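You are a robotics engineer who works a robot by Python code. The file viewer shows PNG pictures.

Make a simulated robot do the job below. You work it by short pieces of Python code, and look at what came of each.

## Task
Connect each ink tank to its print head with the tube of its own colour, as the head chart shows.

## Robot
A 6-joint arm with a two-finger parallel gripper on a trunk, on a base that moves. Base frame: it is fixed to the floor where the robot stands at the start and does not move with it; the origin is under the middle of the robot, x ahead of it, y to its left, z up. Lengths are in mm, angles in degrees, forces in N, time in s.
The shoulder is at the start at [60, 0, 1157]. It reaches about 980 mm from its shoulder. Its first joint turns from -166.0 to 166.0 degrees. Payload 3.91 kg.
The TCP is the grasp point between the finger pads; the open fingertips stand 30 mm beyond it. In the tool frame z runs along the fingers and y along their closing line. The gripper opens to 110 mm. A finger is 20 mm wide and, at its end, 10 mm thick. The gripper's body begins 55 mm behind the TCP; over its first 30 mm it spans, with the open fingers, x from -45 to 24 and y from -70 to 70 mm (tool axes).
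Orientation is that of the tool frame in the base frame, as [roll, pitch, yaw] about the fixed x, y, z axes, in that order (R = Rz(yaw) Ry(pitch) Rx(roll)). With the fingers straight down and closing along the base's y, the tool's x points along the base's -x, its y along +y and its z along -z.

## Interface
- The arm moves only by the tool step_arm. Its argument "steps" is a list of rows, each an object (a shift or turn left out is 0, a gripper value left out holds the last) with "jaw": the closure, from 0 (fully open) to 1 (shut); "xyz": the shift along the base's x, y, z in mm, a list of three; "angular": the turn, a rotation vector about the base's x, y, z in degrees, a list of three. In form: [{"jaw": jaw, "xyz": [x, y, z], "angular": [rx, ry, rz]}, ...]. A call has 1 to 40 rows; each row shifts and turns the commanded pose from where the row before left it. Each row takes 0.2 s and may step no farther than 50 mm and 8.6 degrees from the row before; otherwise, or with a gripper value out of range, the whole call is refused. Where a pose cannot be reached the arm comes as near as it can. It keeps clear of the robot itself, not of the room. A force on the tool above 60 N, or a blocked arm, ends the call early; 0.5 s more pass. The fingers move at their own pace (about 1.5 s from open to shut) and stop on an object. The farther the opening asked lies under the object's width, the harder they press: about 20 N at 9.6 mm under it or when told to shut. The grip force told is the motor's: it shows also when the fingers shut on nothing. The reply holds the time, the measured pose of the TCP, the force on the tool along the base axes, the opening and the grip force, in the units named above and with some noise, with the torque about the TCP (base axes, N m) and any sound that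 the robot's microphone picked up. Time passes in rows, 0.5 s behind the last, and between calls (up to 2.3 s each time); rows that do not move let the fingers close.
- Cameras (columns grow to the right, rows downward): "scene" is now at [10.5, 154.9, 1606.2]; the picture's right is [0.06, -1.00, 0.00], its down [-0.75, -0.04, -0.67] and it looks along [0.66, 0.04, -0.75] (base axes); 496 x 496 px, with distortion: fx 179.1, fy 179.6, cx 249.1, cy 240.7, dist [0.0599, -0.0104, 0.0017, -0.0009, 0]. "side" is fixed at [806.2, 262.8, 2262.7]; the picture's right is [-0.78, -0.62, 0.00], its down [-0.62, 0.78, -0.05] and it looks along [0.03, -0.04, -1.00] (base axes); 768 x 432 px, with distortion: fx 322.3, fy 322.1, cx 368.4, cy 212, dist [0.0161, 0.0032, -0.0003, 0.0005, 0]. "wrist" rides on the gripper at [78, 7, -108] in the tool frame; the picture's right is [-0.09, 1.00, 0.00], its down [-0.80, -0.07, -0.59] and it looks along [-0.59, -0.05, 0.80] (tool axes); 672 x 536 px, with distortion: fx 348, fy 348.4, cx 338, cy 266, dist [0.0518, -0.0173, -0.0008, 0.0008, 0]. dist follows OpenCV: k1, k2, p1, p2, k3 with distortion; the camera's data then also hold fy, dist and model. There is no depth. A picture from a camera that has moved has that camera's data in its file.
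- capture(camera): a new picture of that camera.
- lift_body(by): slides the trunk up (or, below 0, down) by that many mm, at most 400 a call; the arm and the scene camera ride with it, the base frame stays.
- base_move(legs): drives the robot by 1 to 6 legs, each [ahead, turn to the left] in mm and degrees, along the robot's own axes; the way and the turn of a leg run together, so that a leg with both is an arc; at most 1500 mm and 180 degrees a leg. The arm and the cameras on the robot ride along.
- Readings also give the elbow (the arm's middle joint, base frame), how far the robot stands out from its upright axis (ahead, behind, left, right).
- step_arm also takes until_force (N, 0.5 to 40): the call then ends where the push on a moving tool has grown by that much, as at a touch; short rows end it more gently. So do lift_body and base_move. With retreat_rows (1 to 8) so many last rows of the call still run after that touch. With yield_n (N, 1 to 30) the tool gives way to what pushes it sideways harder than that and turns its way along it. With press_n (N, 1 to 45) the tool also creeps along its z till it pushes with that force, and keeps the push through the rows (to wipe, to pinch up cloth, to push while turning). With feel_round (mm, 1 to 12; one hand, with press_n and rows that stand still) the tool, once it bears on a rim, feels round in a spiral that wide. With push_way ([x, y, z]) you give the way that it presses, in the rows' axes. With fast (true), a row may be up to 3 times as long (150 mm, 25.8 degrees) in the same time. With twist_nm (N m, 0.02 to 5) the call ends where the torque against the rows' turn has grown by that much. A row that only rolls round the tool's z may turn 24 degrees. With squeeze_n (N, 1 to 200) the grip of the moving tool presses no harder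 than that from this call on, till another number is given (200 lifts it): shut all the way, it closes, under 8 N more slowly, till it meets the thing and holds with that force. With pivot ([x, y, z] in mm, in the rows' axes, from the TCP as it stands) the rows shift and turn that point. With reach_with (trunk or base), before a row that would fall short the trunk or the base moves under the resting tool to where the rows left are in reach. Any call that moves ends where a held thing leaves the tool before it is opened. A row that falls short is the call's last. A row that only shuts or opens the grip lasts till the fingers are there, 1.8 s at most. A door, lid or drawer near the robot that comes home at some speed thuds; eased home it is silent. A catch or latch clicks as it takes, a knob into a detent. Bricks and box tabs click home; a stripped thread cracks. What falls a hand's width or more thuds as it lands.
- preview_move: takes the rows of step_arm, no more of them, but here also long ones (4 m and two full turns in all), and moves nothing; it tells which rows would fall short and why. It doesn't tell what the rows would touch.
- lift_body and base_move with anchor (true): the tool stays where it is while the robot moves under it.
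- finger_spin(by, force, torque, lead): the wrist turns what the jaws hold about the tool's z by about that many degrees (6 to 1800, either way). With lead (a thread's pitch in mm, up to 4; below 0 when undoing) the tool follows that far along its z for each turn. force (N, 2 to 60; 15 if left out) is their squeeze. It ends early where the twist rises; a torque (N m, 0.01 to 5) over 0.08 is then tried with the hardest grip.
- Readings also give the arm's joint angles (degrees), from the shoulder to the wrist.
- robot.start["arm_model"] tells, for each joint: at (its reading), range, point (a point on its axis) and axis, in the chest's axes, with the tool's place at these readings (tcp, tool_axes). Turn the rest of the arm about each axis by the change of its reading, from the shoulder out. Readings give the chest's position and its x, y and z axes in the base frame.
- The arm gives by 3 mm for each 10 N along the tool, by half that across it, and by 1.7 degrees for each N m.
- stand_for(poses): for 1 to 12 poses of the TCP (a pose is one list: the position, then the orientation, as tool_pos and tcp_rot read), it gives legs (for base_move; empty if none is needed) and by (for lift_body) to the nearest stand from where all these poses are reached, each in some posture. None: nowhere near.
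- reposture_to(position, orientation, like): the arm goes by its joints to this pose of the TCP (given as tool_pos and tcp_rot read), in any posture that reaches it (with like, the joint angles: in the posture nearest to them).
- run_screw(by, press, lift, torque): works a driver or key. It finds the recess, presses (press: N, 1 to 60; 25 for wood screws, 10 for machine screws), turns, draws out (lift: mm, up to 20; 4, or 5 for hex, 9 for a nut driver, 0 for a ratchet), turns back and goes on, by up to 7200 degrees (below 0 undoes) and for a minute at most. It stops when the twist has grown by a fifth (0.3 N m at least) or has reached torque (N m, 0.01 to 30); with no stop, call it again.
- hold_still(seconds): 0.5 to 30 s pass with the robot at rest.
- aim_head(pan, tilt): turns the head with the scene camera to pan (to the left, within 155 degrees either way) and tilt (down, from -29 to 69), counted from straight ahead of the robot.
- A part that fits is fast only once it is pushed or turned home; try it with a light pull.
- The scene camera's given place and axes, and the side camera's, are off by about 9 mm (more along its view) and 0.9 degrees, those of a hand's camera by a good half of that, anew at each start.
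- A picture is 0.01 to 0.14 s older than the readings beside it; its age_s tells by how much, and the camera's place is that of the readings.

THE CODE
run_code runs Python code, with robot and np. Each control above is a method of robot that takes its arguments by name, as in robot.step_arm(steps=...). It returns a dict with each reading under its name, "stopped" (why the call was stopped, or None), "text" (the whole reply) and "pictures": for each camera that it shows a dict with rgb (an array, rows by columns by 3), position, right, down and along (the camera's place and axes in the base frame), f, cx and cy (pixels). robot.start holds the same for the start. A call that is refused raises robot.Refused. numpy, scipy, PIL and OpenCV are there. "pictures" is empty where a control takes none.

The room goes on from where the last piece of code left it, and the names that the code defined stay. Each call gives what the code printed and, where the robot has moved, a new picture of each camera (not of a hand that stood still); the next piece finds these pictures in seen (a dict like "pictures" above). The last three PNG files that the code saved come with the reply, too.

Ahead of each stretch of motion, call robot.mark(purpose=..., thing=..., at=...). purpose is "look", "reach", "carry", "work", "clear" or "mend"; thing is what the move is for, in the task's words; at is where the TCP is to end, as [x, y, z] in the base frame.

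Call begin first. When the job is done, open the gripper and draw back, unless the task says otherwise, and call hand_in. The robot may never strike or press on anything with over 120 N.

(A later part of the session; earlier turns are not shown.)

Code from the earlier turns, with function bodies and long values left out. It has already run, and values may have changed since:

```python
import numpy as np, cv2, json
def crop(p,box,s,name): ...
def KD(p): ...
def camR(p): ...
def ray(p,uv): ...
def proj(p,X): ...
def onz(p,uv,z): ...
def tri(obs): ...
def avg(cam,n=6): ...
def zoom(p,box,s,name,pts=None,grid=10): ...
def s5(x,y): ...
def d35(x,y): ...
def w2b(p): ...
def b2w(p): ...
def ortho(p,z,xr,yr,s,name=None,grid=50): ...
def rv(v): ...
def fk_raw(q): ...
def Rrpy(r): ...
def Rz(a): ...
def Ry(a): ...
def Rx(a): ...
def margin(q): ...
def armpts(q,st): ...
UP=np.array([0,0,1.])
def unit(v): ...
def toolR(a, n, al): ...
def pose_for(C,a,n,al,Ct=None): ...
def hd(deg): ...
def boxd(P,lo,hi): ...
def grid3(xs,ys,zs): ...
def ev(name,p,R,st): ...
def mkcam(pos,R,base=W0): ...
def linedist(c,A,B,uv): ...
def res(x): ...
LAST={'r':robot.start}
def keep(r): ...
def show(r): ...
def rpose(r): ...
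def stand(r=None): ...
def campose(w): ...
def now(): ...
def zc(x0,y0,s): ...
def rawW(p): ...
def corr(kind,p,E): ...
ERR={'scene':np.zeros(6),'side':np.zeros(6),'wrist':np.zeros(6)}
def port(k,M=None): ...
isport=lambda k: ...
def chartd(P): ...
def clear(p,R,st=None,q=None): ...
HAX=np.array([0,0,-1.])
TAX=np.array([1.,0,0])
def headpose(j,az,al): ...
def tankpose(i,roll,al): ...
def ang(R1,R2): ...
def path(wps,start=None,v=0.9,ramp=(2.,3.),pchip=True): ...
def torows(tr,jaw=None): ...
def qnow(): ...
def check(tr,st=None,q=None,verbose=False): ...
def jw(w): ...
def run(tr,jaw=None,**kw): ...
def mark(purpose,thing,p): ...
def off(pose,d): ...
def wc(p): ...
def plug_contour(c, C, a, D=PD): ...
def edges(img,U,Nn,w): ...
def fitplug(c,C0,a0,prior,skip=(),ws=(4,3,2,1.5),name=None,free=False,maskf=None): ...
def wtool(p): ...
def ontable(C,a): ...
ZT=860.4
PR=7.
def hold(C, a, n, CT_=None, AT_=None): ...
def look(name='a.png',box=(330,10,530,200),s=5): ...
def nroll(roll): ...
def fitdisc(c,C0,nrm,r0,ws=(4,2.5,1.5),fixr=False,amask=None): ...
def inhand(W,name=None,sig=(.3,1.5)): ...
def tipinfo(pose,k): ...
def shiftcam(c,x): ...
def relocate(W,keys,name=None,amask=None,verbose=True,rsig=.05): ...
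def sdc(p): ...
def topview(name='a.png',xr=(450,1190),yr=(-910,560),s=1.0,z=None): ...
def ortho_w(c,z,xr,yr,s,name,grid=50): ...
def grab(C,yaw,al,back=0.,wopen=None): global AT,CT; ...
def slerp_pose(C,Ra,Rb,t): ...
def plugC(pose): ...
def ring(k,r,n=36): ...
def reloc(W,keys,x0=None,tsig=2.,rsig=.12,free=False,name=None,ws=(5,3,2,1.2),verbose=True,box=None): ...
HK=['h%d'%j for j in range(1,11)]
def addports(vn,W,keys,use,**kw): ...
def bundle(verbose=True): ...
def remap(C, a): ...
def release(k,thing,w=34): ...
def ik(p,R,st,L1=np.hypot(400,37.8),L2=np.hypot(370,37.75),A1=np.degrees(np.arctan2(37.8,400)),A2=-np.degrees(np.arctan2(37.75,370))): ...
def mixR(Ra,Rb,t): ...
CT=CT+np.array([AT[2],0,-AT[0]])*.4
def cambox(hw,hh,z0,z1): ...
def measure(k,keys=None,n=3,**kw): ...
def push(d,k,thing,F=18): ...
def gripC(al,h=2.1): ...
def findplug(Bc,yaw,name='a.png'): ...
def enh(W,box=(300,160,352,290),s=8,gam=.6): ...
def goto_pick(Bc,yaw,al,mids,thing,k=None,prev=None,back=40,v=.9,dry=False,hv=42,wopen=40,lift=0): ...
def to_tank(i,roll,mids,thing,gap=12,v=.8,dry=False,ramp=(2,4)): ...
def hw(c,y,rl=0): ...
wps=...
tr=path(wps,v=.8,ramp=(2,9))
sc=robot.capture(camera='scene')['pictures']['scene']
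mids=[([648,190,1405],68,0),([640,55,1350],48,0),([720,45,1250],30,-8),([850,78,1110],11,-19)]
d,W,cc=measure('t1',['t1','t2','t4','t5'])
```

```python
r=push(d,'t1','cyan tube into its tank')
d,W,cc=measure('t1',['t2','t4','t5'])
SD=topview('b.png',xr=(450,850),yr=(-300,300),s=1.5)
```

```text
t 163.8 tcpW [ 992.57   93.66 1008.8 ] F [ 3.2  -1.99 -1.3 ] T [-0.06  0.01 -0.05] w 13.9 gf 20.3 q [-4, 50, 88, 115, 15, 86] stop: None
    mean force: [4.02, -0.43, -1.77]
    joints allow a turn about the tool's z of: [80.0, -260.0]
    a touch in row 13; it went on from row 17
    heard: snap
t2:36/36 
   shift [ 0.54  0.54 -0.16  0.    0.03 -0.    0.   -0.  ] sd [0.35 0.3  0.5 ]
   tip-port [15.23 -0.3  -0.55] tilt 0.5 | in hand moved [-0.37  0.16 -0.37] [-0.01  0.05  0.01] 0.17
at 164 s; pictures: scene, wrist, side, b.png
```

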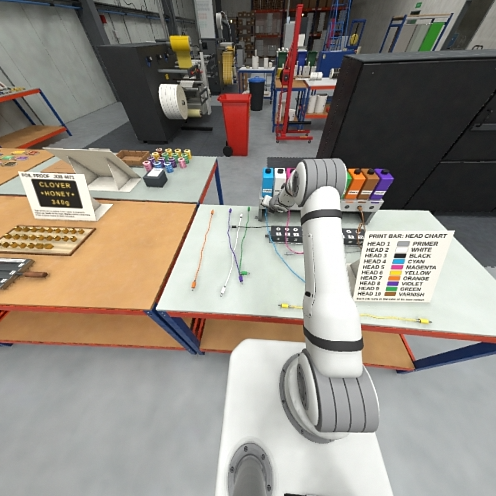

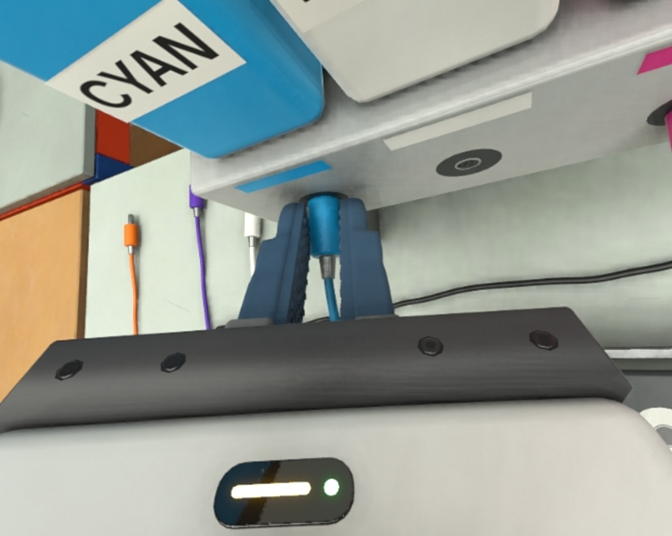

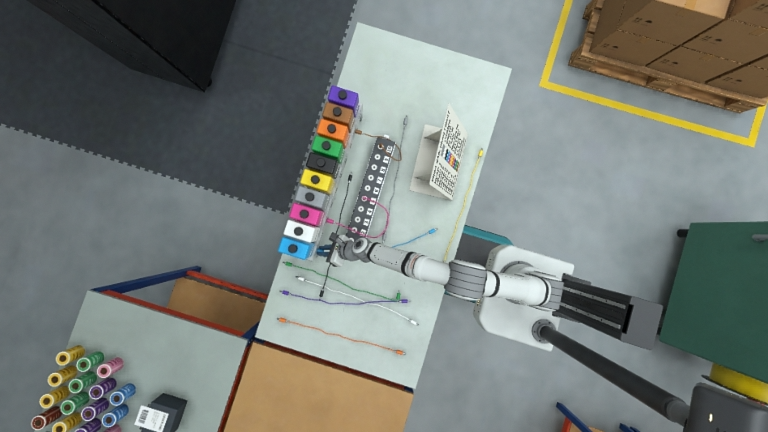

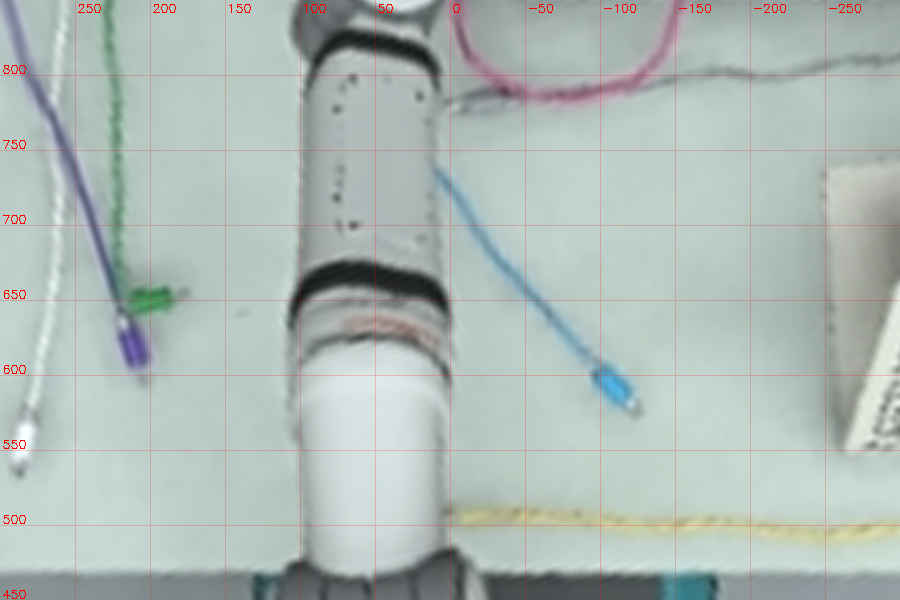

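```python
def RR(yaw,al=45,rl=0): return toolR(hd(yaw),Rz(yaw)@nroll(rl),al)
Bc=np.array([592,-108,ZT+7])
mids=[([880,70,1075],RR(35,52,-15)),([780,30,1080],RR(100,62,0)),([680,-40,1040],RR(165,55)),([615,-85,965],RR(215,46))]
tr=goto_pick(Bc,-135,44,mids,'cyan tube, loose end','t1','cyan tube',dry=True,v=.98)
```

```text
rows 32 clear (40, 'fing-rack', 0) joint margin 33 max dq 16 min|q6| 15 q end [ -3.  46. 114. -33.  62. -15.]
grasp [([-2, 51, 113, -34, 59, -12], 34), ([-2, 51, 113, 146, -59, 168], 4)] (36, 'body-table')
at 164 s; pictures: none, as the robot has not moved
```

```python
goto_pick(Bc,-135,44,mids,'cyan tube, loose end','t1','cyan tube',v=.98)
C,yaw,W=findplug(Bc,-135)
```

```text
rows 32 clear (40, 'fing-rack', 0) joint margin 33 max dq 16 min|q6| 15 q end [ -3.  46. 114. -33.  62. -15.]
grasp [([-2, 51, 113, -34, 59, -12], 34), ([-2, 51, 113, 146, -59, 168], 4)] (36, 'body-table')
t 172.0 tcpW [609.88 -92.24 933.9 ] F [-0.34  0.24  0.2 ] T [-0.03  0.    0.02] w 39.7 gf 0.0 q [-3, 46, 114, -33, 62, -15] stop: None
    joints allow a turn about the tool's z of: [180.0, -150.0]
   miss [ 1.78 -1.26  1.44] 0.34 deg
plug [ 593.29 -109.41  867.4 ] yaw -137.0 err 0.14 48
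at 172 s; pictures: scene, wrist, side, a.png
```

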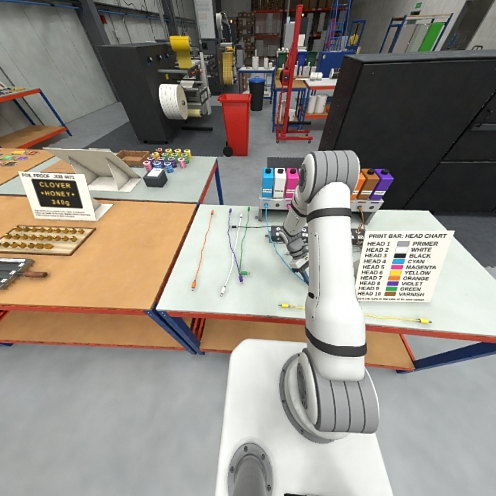

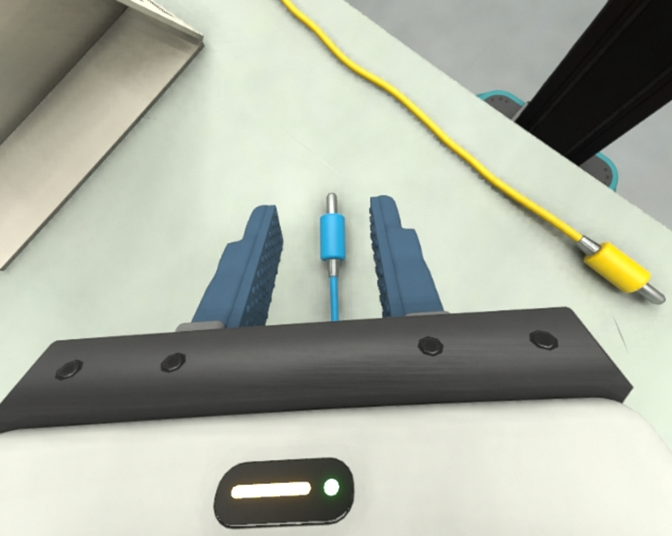

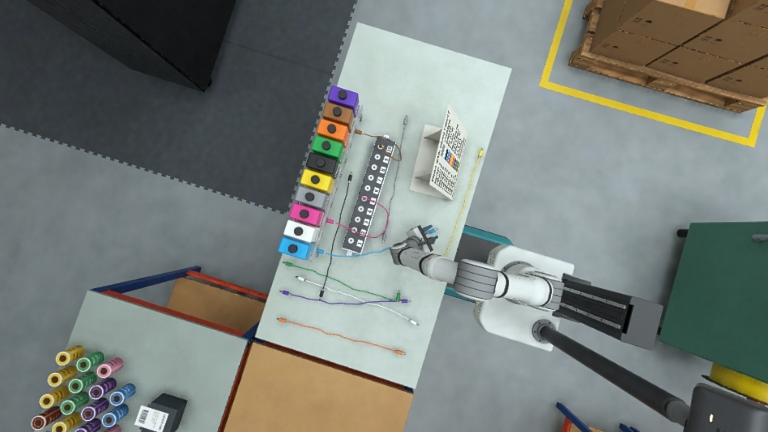

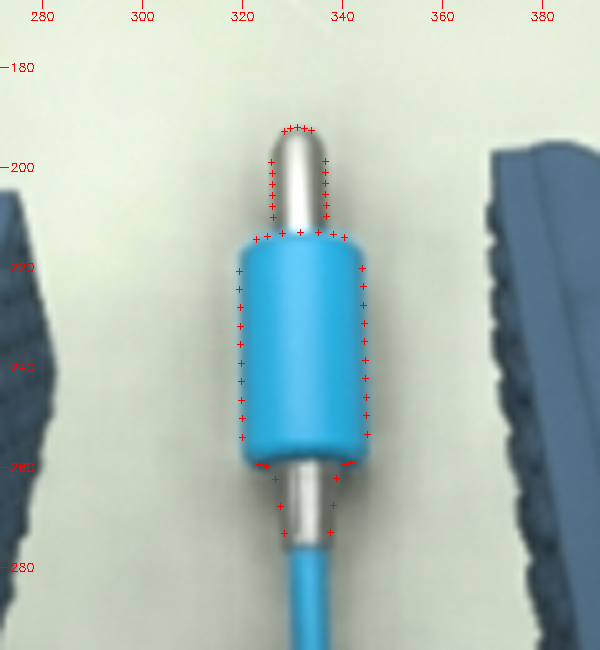

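```python
W=grab(C,yaw,44)
def to_head(j,az,mids,thing,gap=12,v=.85,dry=False,ramp=(2,4),over=45):
    H=port('h%d'%j); fin=hold(H+[0,0,27+gap],HAX,hd(az)); s=now()
    wps=[slerp_pose(c,s[1],fin[1],t) if np.isscalar(t) else (np.array(c,float)-t@CT,t) for c,t in mids]+[slerp_pose(H+hd(az)*8+[0,0,27+gap+over],s[1],fin[1],.97),fin]
    tr=path(wps,start=s,v=v,ramp=ramp); q=check(tr)
    if dry or q is None: return tr
    mark('carry',thing,hold(H+[0,0,12.3],HAX,hd(az))[0]); run(tr)
c0=plugC(now())
mids=[(c0+[35,10,60],.08),([790,-95,1010],.55)]
tr=to_head(4,-142,mids,'cyan tube to head 4',dry=True)
```

```text
t 176.7 tcpW [607.45 -94.94 887.7 ] F [ 0.04 -0.45 -0.5 ] T [ 0.01  0.02 -0.01] w 13.7 gf 20.0 q [-2, 52, 112, -33, 59, -12] stop: None
    joints allow a turn about the tool's z of: [180.0, -160.0]
    a touch in row 15; it went on from row 17
corner z 861.2 CT [-2.04  0.07 31.29] AT [ 0.7  -0.01  0.72] e 0.13 24 front gap 4.8
rows 17 clear (34, 'wrist-chart', 16) joint margin 35 max dq 13 min|q6| 35 q end [  20.   49.   95.   77.   37. -123.]
at 177 s; pictures: scene, wrist, side, a.png
```

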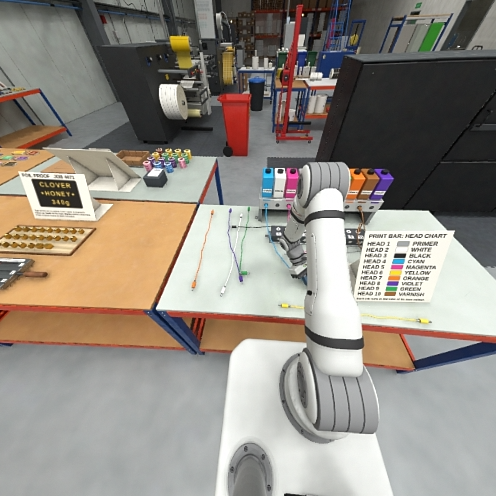

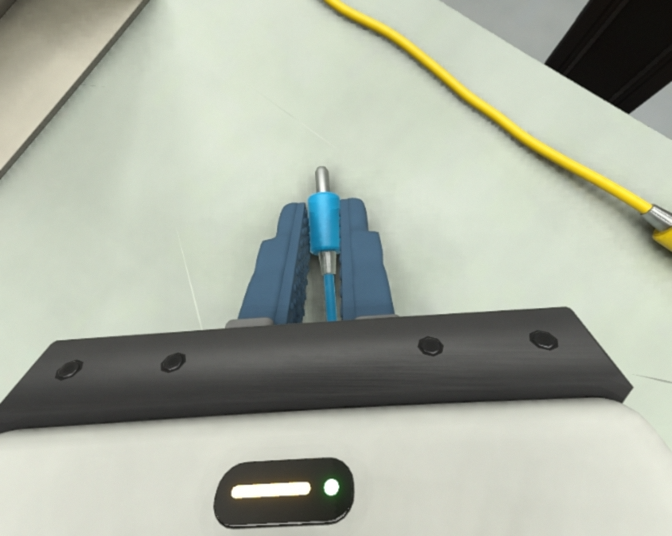

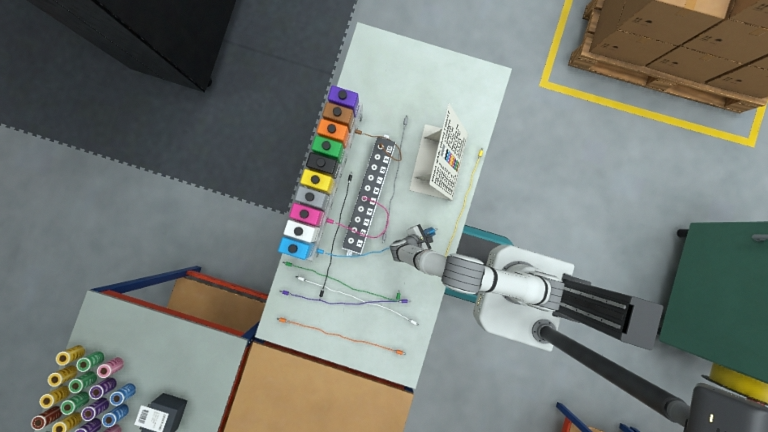

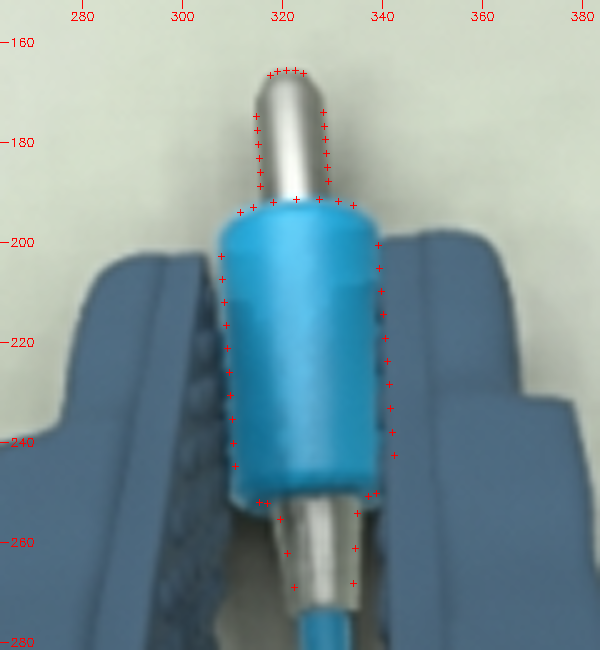

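```python
ev('seated',*hold(port('h4')+[0,0,12.3],HAX,hd(-142)),stand())
to_head(4,-142,mids,'cyan tube to head 4')
d,W,cc=measure('h4',[k for k in HK if k not in('h5','h10')]); zoom(W,(240,80,420,290),3,'a.png',pts=proj(cc,[port('h4')]),grid=20)
```

```text
seated [([20, 51, 94, 80, 37, -127], 45), ([20, 51, 94, -100, -37, 53], 53)] (30, 'wrist-chart')
rows 17 clear (34, 'wrist-chart', 16) joint margin 35 max dq 13 min|q6| 35 q end [  20.   49.   95.   77.   37. -123.]
t 180.5 tcpW [ 890.85 -122.73  975.1 ] F [-0.01 -0.85 -0.1 ] T [ 0.01 -0.01  0.  ] w 13.7 gf 20.1 q [21, 48, 95, 77, 37, -123] stop: None
    joints allow a turn about the tool's z of: [290.0, -50.0]
   miss [-1.78 -2.51  0.12] 0.46 deg
h1:24/24 h2:36/36 h3:36/36 h4:36/36 h6:36/36 
   shift [-1.19 -0.37 -0.85  0.12  0.07 -0.01  0.07  0.02] sd [0.16 0.12 0.2 ]
   tip-port [-2.97 -3.08 11.22] tilt 0.7 | in hand moved [-0.29  0.   -0.26] [ 0.01  0.   -0.01] 0.13
at 180 s; pictures: scene, wrist, side, a.png
```

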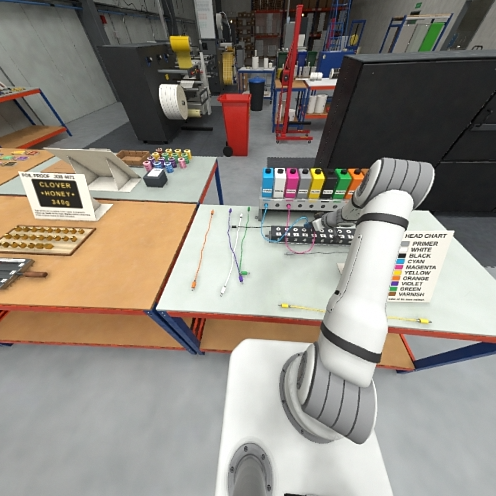

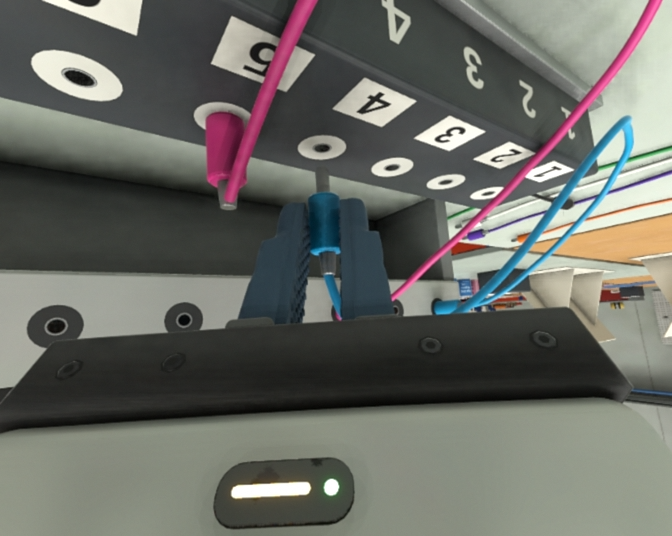

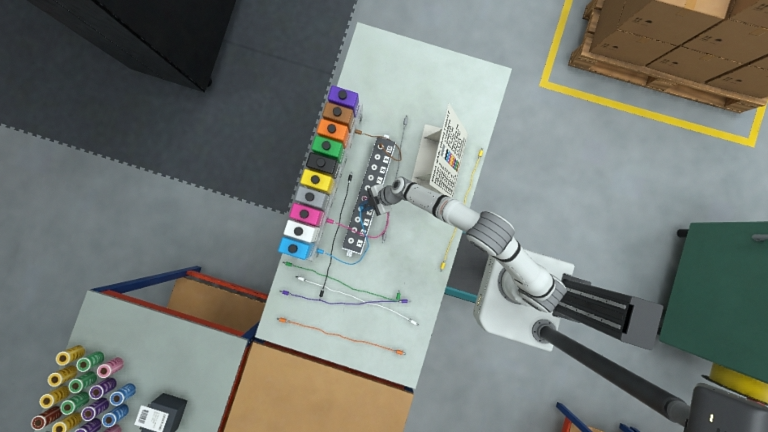

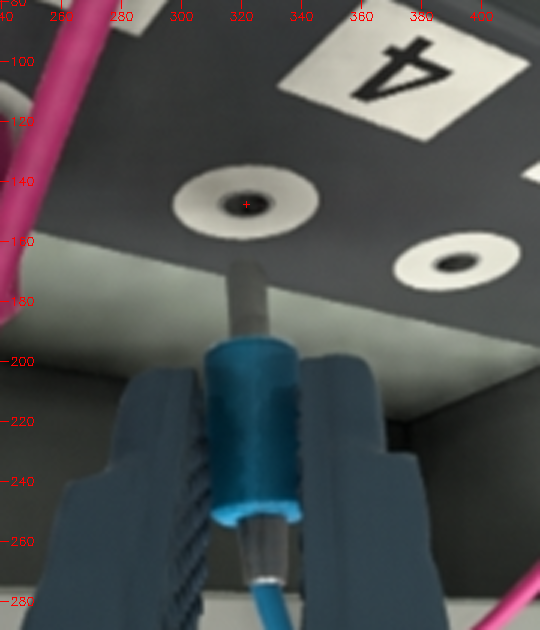

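```python
r=push(d,'h4','cyan tube into head 4')
d,W,cc=measure('h4',['h1','h2','h3','h6','h7'])
SD=topview('b.png',xr=(500,1150),yr=(-200,500),s=1.8)
```

```text
t 184.4 tcpW [ 894.39 -120.77  946.5 ] F [-1.71 -2.77 -6.4 ] T [-0.17  0.06 -0.03] w 13.6 gf 20.1 q [20, 51, 94, 80, 36, -126] stop: None
    mean force: [0.18, -2.6, -5.56]
    joints allow a turn about the tool's z of: [300.0, -40.0]
    a touch in row 14; it went on from row 17
    heard: snap
h1:36/36 h2:36/36 h3:36/36 h6:36/36 
   shift [-0.87 -1.3   0.04  0.15  0.08  0.07  0.05  0.02] sd [0.15 0.13 0.2 ]
   tip-port [  0.26  -0.15 -15.03] tilt 0.9 | in hand moved [-0.68 -0.15 -0.7 ] [-0.    0.03  0.  ] 0.09
at 184 s; pictures: scene, wrist, side, b.png
```

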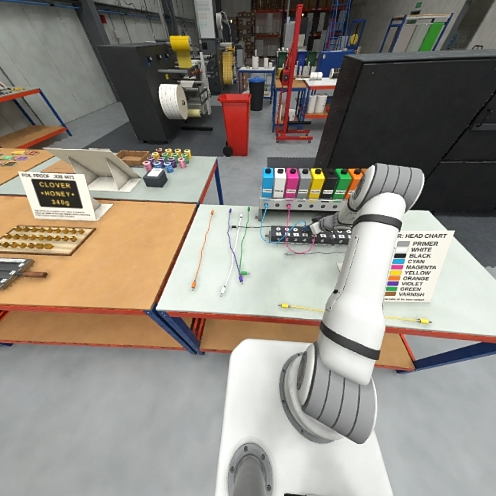

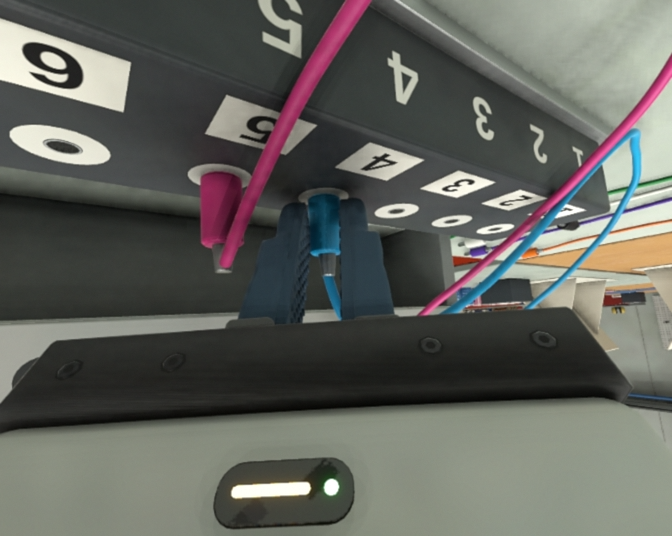

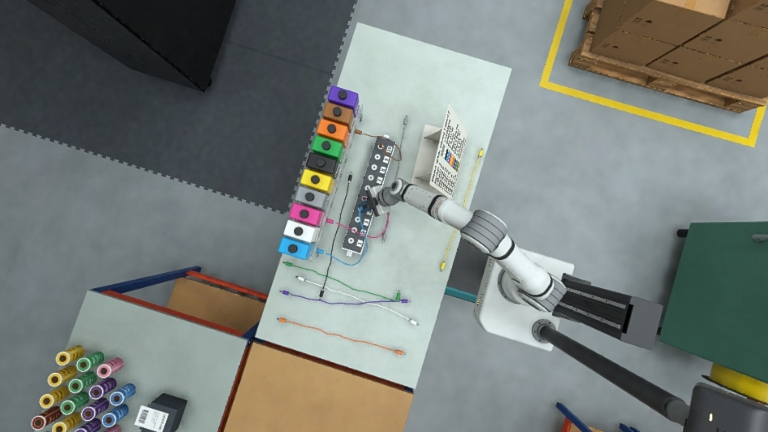

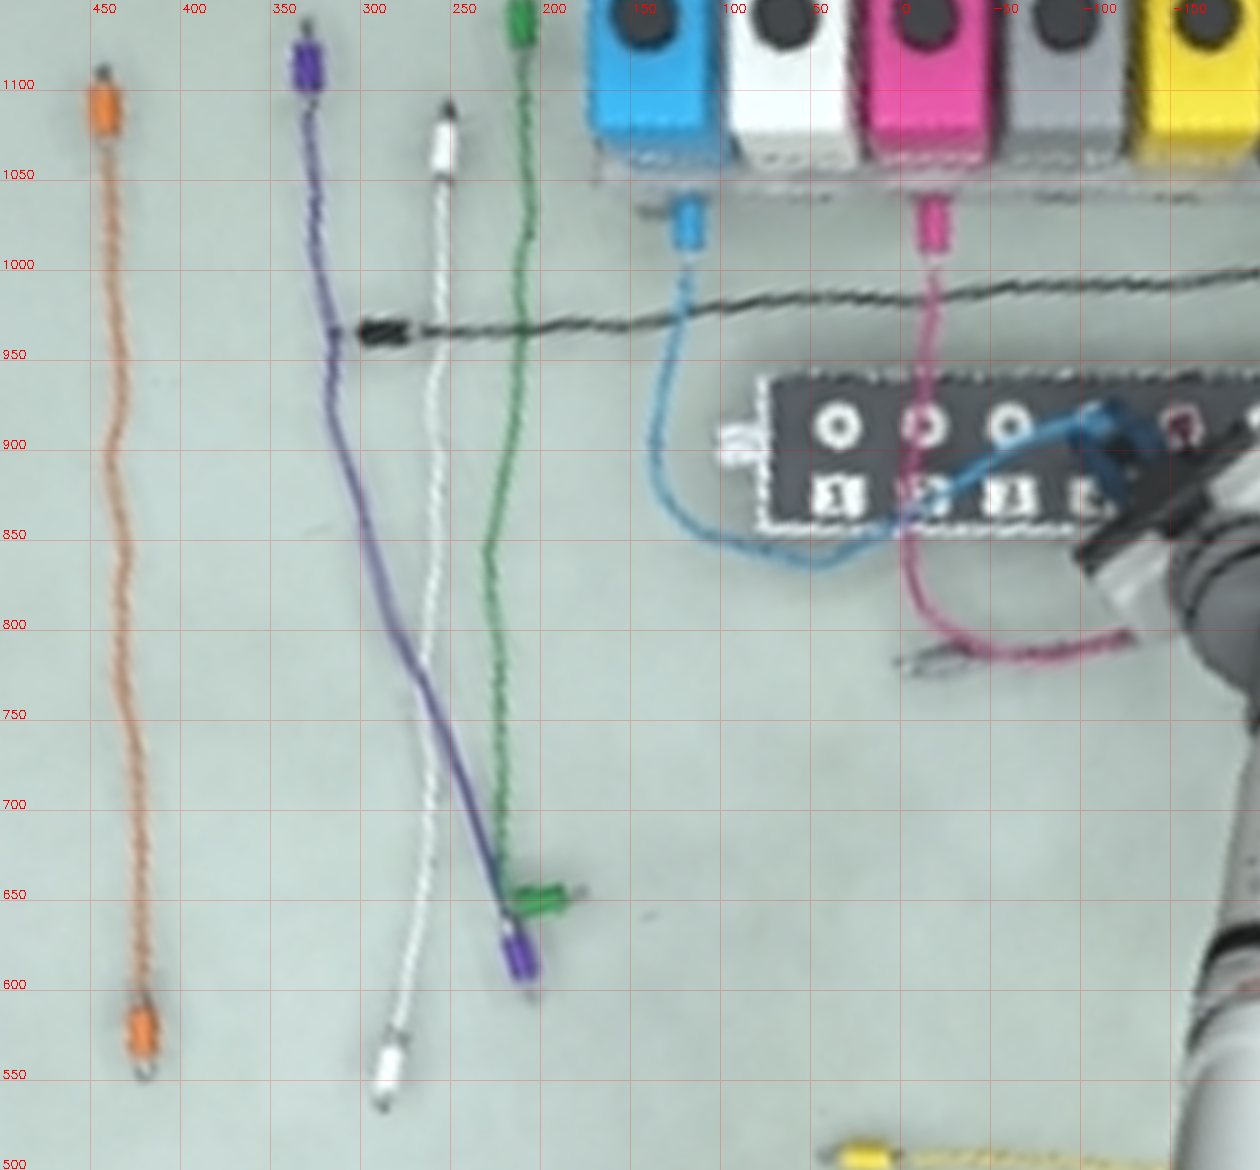

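```python
def release(k,thing,w=27):
    ax=TAX if k[0]=='t' else HAX; s=now(); f=b2w(LAST['r']['force'])@ax
    mark('clear',thing,s[0]-s[1][:,2]*40)
    return keep(robot.step_arm(steps=[{'xyz':w2b(ax*float(np.clip(f/1.8,0,2.5))).tolist(),'jaw':jw(w)},{}]))
def goto_pick(Bc,yaw,al,mids,thing,k=None,prev=None,back=40,v=.95,dry=False,hv=42,wopen=38,lift=0):
    g=pose_for(np.r_[Bc[:2],ZT+PR],hd(yaw),UP,al); hov=off(g,-hd(yaw)*5+[0,0,hv])
    def mk():
        s=now(); wps=[(s[0]-s[1][:,2]*back+[0,0,lift],s[1])] if k else []
        wps+=[(np.array(p,float),(mixR(s[1],g[1],t) if np.isscalar(t) else t)) for p,t in mids]+[hov]
        return path(wps,start=s,v=v)
    tr=mk(); q=check(tr); ev('grasp',*g,stand())
    if dry or q is None: return tr
    if k: release(k,prev); tr=mk()
    mark('reach',thing,g[0]); run(tr,jaw=lambda i,n:(jw(wopen) if i>3 else None))
Bc=np.array([621,210,ZT+7])
mids=[([830,-70,1065],.25),([700,130,1030],.8)]
tr=goto_pick(Bc,197,40,mids,'violet tube','h4','cyan tube',dry=True,lift=12)
```

```text
rows 17 clear (14, 'wrist-chart', 1) joint margin 27 max dq 21 min|q6| 35 q end [-26.  59.  82.   7.  88.   6.]
grasp [([-26, 63, 81, 7, 85, 5], 30)] (30, 'body-table')
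at 184 s; pictures: none, as the robot has not moved
```

```python
mids=[([850,-60,1065],.2),([705,130,1035],.8)]
goto_pick(Bc,197,40,mids,'violet tube','h4','cyan tube',back=20,lift=30)
C,yaw,W=findplug(Bc,197)
```

```text
rows 17 clear (27, 'wrist-chart', 1) joint margin 27 max dq 21 min|q6| 35 q end [-26.  59.  82.   7.  88.   6.]
grasp [([-26, 63, 81, 7, 85, 5], 30)] (30, 'body-table')
t 189.0 tcpW [646.08 216.85 930.4 ] F [-0.33 -0.3   0.8 ] T [-0.01 -0.01  0.  ] w 37.7 gf 0.1 q [-26, 59, 83, 7, 88, 6] stop: None
    joints allow a turn about the tool's z of: [160.0, -170.0]
   miss [ 1.85 -0.39  0.85] 0.14 deg
plug [619.3  210.44 867.41] yaw -160.2 err 0.18 48
at 189 s; pictures: scene, wrist, side, a.png
```

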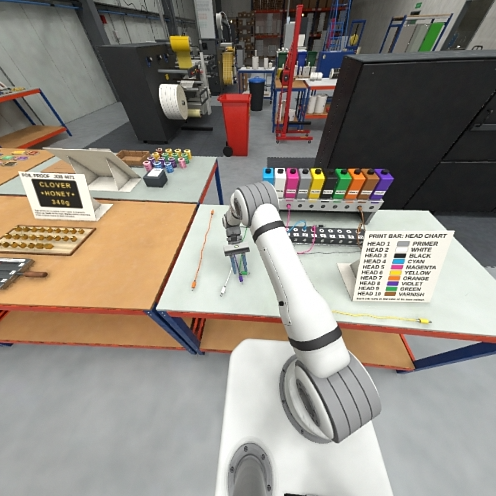

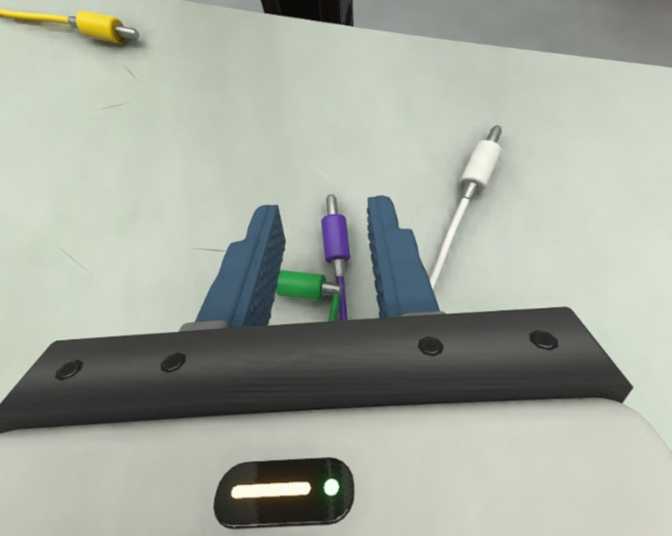

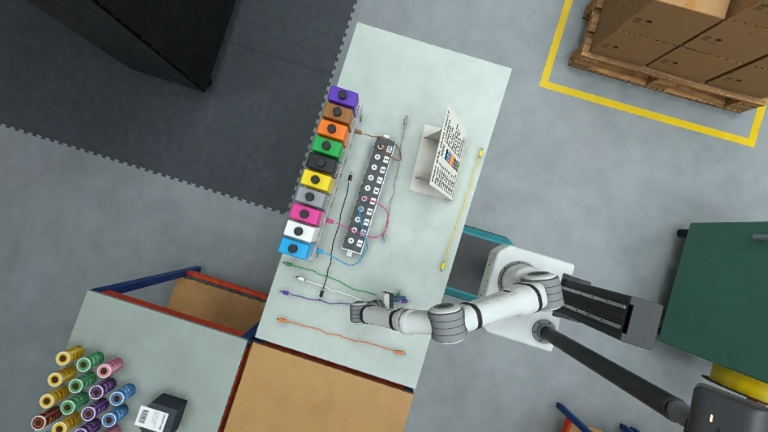

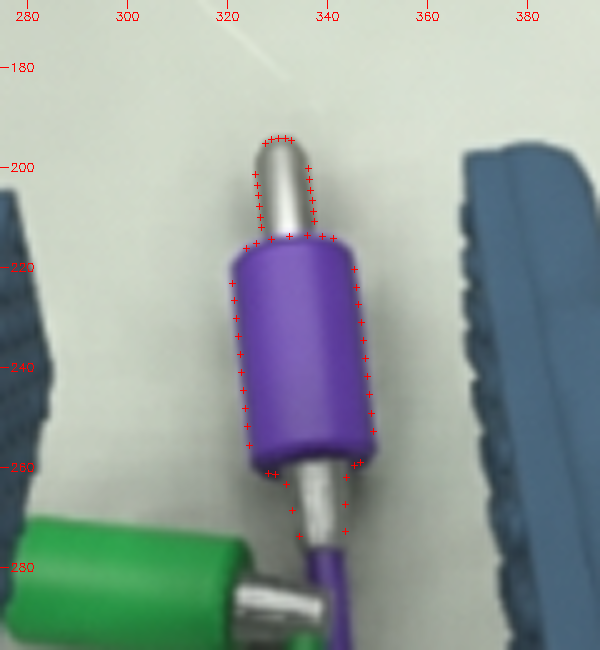

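```python
W=grab(C,yaw,40)
```

```text
t 193.4 tcpW [636.21 218.2  886.7 ] F [-0.01 -0.32 -0.3 ] T [0. 0. 0.] w 14.0 gf 19.2 q [-27, 63, 82, 6, 84, 5] stop: None
    joints allow a turn about the tool's z of: [160.0, -170.0]
    a touch in row 15; it went on from row 17
corner z 862.4 CT [-3.26 -0.21 30.56] AT [0.64 0.01 0.77] e 0.15 24 front gap 4.2
at 193 s; pictures: scene, wrist, side, a.png
```

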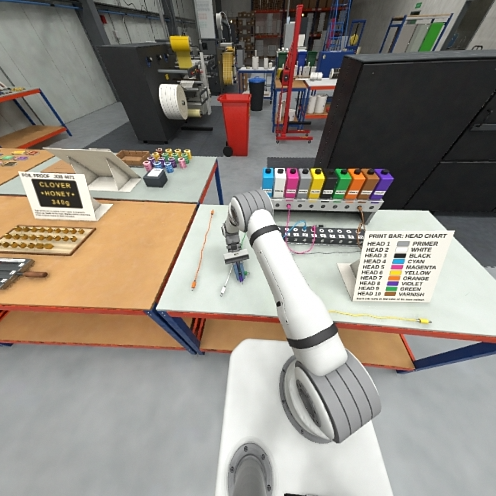

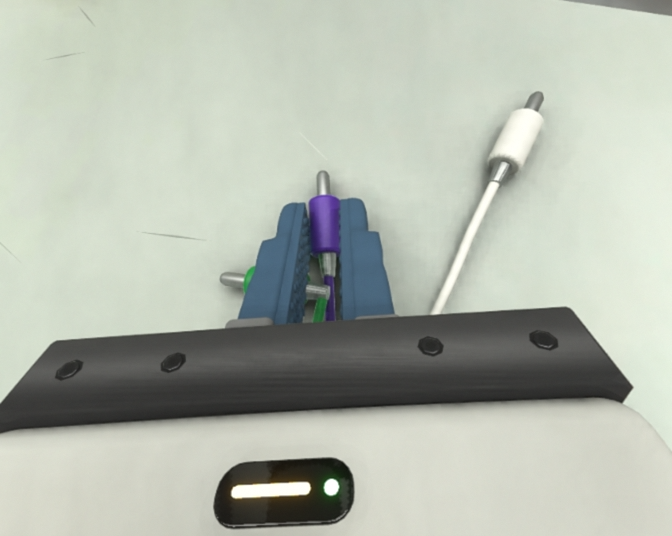

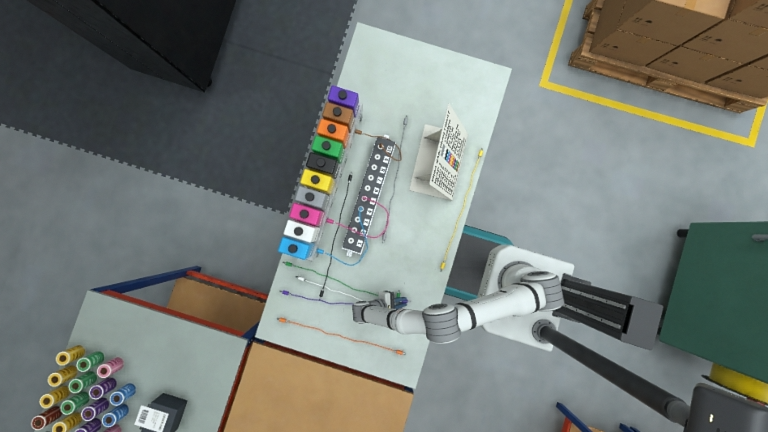

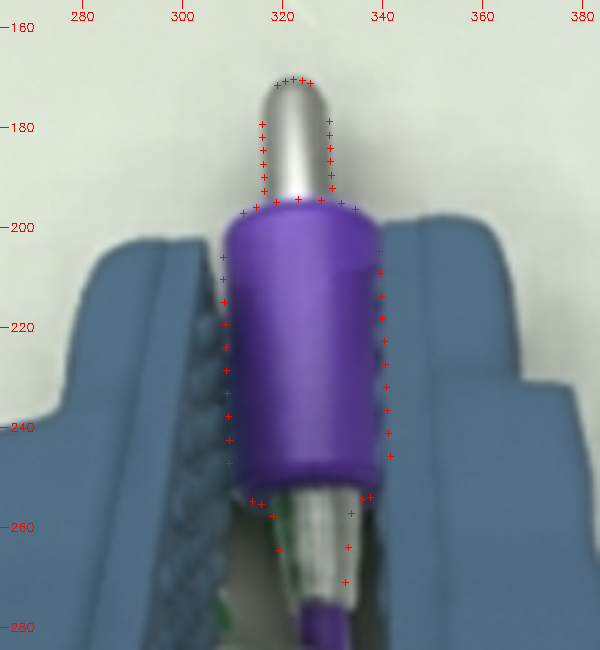

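```python
c0=plugC(now())
wps=[hw(c0+[-3,18,6],199),hw([640,290,965],192),hw([685,350,1200],180),hw([700,335,1340],170),hw([700,300,1410],160)]
tr=path(wps,v=.85,ramp=(4,8)); q=check(tr)
mark('carry','violet tube to head 8',headpose(8,100,40)[0])
r=run(tr)
```

```text
row 13 out of reach [ 718.98  340.25 1320.48]
t 195.9 tcpW [ 691.19  341.25 1137.3 ] F [ 0.29  0.75 -0.3 ] T [-0.01  0.01  0.02] w 13.9 gf 20.4 q [-30, 55, 55, 23, 115, 29] stop: None
    out of reach, approached as far as the arm can: row 10 (row 10: joint 5 at its end (1 is at the shoulder); short by 28.0 mm and 1.0 degrees)
    joints allow a turn about the tool's z of: [140.0, -200.0]
   miss [ -27.02   48.75 -294.74] 23.68 deg
at 196 s; pictures: scene, wrist, side
```

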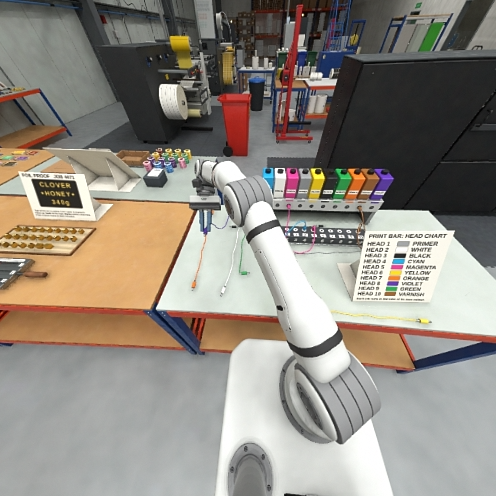

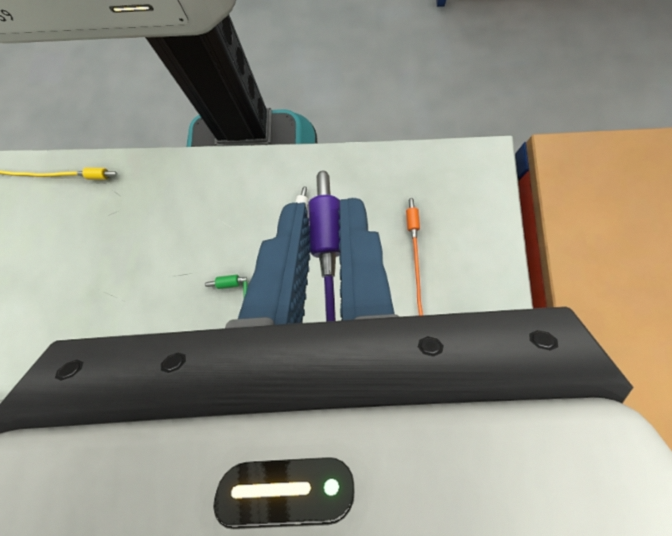

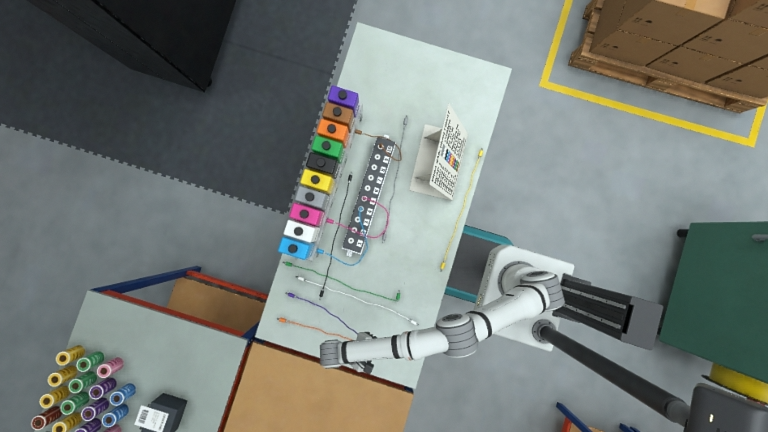

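```python
def check(tr,st=None,q=None,verbose=False):
    st=st or stand(); q=qnow() if q is None else q; worst=(1e9,''); mm=1e9; dq=0; m6=1e9
    for i,(p,R) in enumerate(tr[1:]):
        s=ik(p,R,st)
        if not s: print('row',i,'out of reach',p); return None
        qn=min(s,key=lambda x:np.abs(x-q).sum()); dq=max(dq,np.abs(qn-q).max()); q=qn
        c=clear(p,R,st,q); m6=min(m6,abs(q[4]))
        if i>0: mm=min(mm,margin(q))
        if c[0]<worst[0]: worst=c+(i,)
        if verbose: print(i,p.round(),q.round(),c)
    print('rows',len(tr)-1,'clear',worst,'joint margin %.0f'%mm,'max dq %.0f'%dq,'min|q6| %.0f'%m6,'q end',q.round())
    return q if (mm>1.5 and worst[0]>10 and dq<36) else None
def go(tr,**kw):
    if check(tr) is None: raise RuntimeError('path refused by my check')
    return run(tr,**kw)
def hp(c,az,pitch):
    # plug at c, nose towards az and pitched down
    a=hd(az)*np.cos(np.radians(pitch))-UP*np.sin(np.radians(pitch)); n=hd(az)*np.sin(np.radians(pitch))+UP*np.cos(np.radians(pitch))
    return hold(c,a,n)
c0=plugC(now()); print(c0)
wps=[hp([c0[0]+3,348,1165],181,22),hp([682,342,1255],175,48),hp([690,310,1345],162,64)]
tr=path(wps,v=.8,ramp=(2,5)); go(tr)
for i in range(2):
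    a=robot.capture(camera='side')['pictures']['side']; b=robot.capture(camera='scene')['pictures']['scene']
zoom(b,(150,100,330,310),4,'b.png',grid=20)
```

```text
[ 672.04  340.09 1114.96]
rows 14 clear (257, 'wrist-rack', 0) joint margin 5 max dq 5 min|q6| 83 q end [-40.  17.  72. -12.  84.  59.]
t 199.2 tcpW [ 676.99  311.68 1370.6 ] F [ 0.12  1.13 -0.3 ] T [ 0.02 -0.02  0.01] w 14.0 gf 19.6 q [-40, 16, 73, -12, 83, 60] stop: None
    joints allow a turn about the tool's z of: [110.0, -230.0]
   miss [-1.11 -0.53 -0.66] 0.17 deg
at 201 s; pictures: scene, wrist, side, b.png
```

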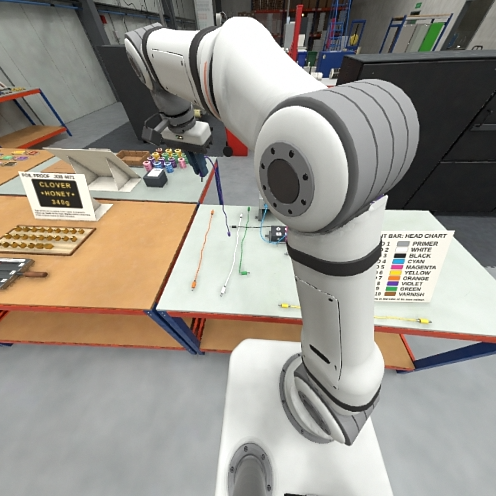

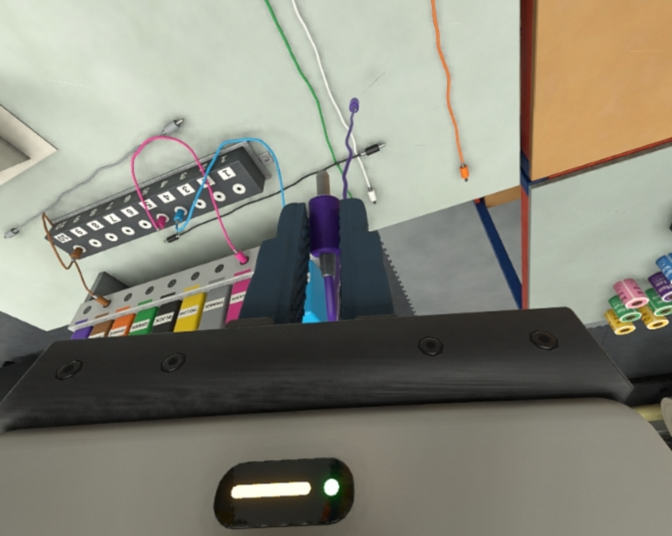

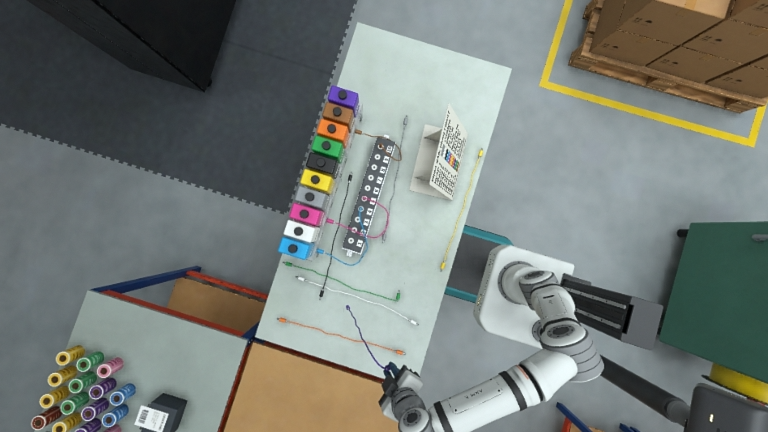

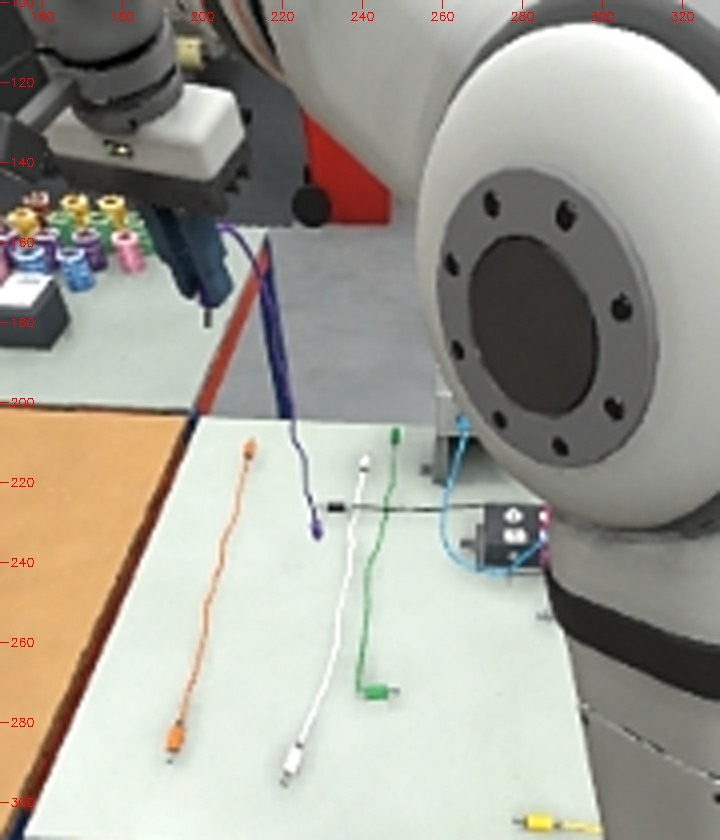

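```python
X,e=tri([(wc(seen['wrist']),(354,104)),(sdc(seen['side']),(348,308)),(corr('scene',seen['scene'],ERR),(228.5,233))]); print(X,e,plugC(now()))
Wv=avg('wrist',1); zoom(Wv,(290,120,400,210),10,'a.png',grid=20)
```

```text
[837.77 293.16 938.1 ] [0.2, 0.9, 0.7] [ 688.93  309.45 1344.29]
at 204 s; pictures: a.png
```

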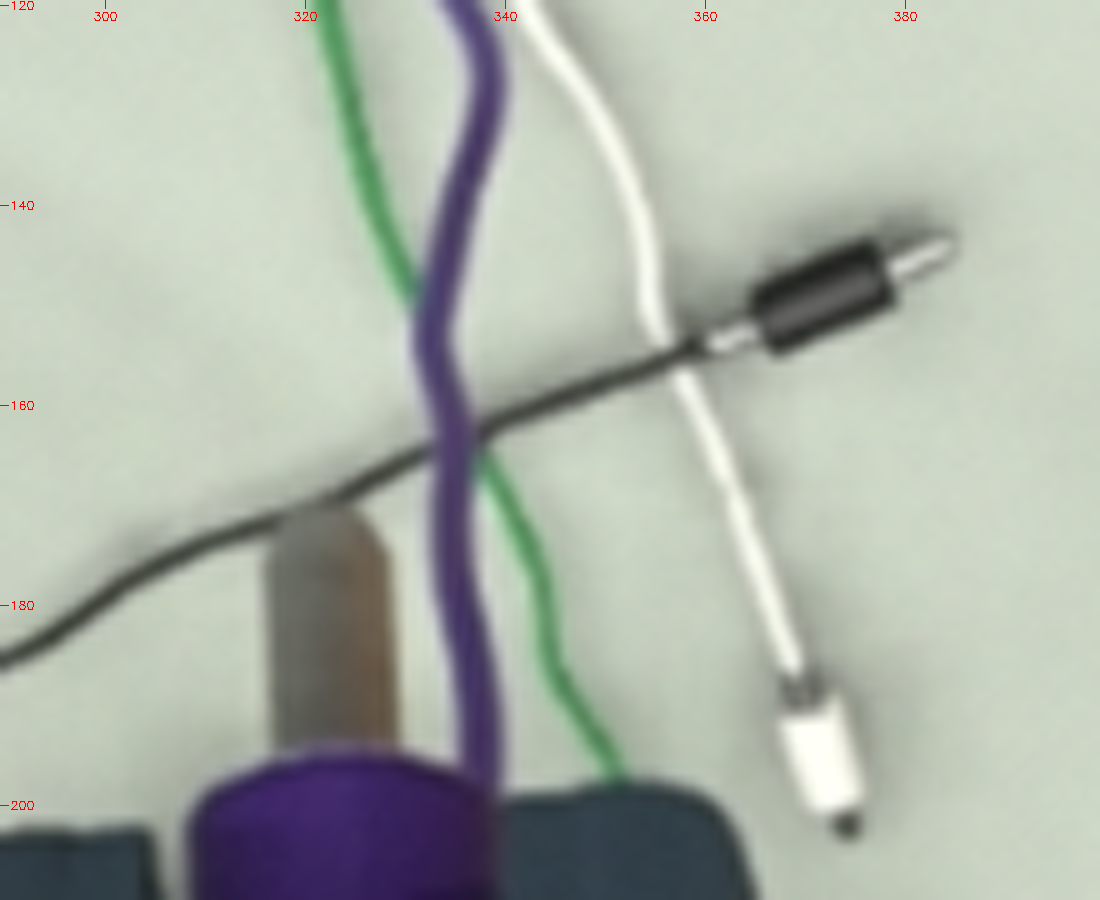

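```python
zoom(seen['wrist'],(305,135,365,195),10,'b.png',grid=20)
H=port('h8'); AZ=100
wps=[hp([645,220,1345],135,70),hp([622,105,1320],102,78),hp([655,20,1255],94,82),hp([775,-140,1175],94,88),hp([880,-262,1060],97,90),hp(H+[-2,3,27+12+40],AZ,90),hp(H+[0,0,27+12],AZ,90)]
tr=path(wps,v=.75,ramp=(4,4)); go(tr)
d,W,cc=measure('h8',['h6','h7','h8','h9']); zoom(W,(240,80,420,290),3,'a.png',pts=proj(cc,[port('h8')]),grid=20)
```

```text
rows 31 clear (49, 'body-rack', 30) joint margin 25 max dq 6 min|q6| 48 q end [ 12.  57.  74. -54.  48. 107.]
t 213.8 tcpW [ 907.63 -268.12  974.6 ] F [-0.57  0.75 -0.5 ] T [0.   0.01 0.  ] w 14.0 gf 19.7 q [12, 56, 75, -54, 48, 106] stop: None
    joints allow a turn about the tool's z of: [60.0, -280.0]
   miss [-1.55  0.2   1.17] 0.32 deg
h7:36/36 h8:36/36 h9:24/25 
   shift [ 2.16  2.03 -1.   -0.06 -0.04 -0.01  0.04  0.02] sd [0.19 0.16 0.36]
   tip-port [ 0.72  2.18 12.33] tilt 0.4 | in hand moved [-0.04  0.2  -0.04] [ 0.03 -0.02 -0.03] 0.18
at 214 s; pictures: scene, wrist, side, b.png, a.png
```

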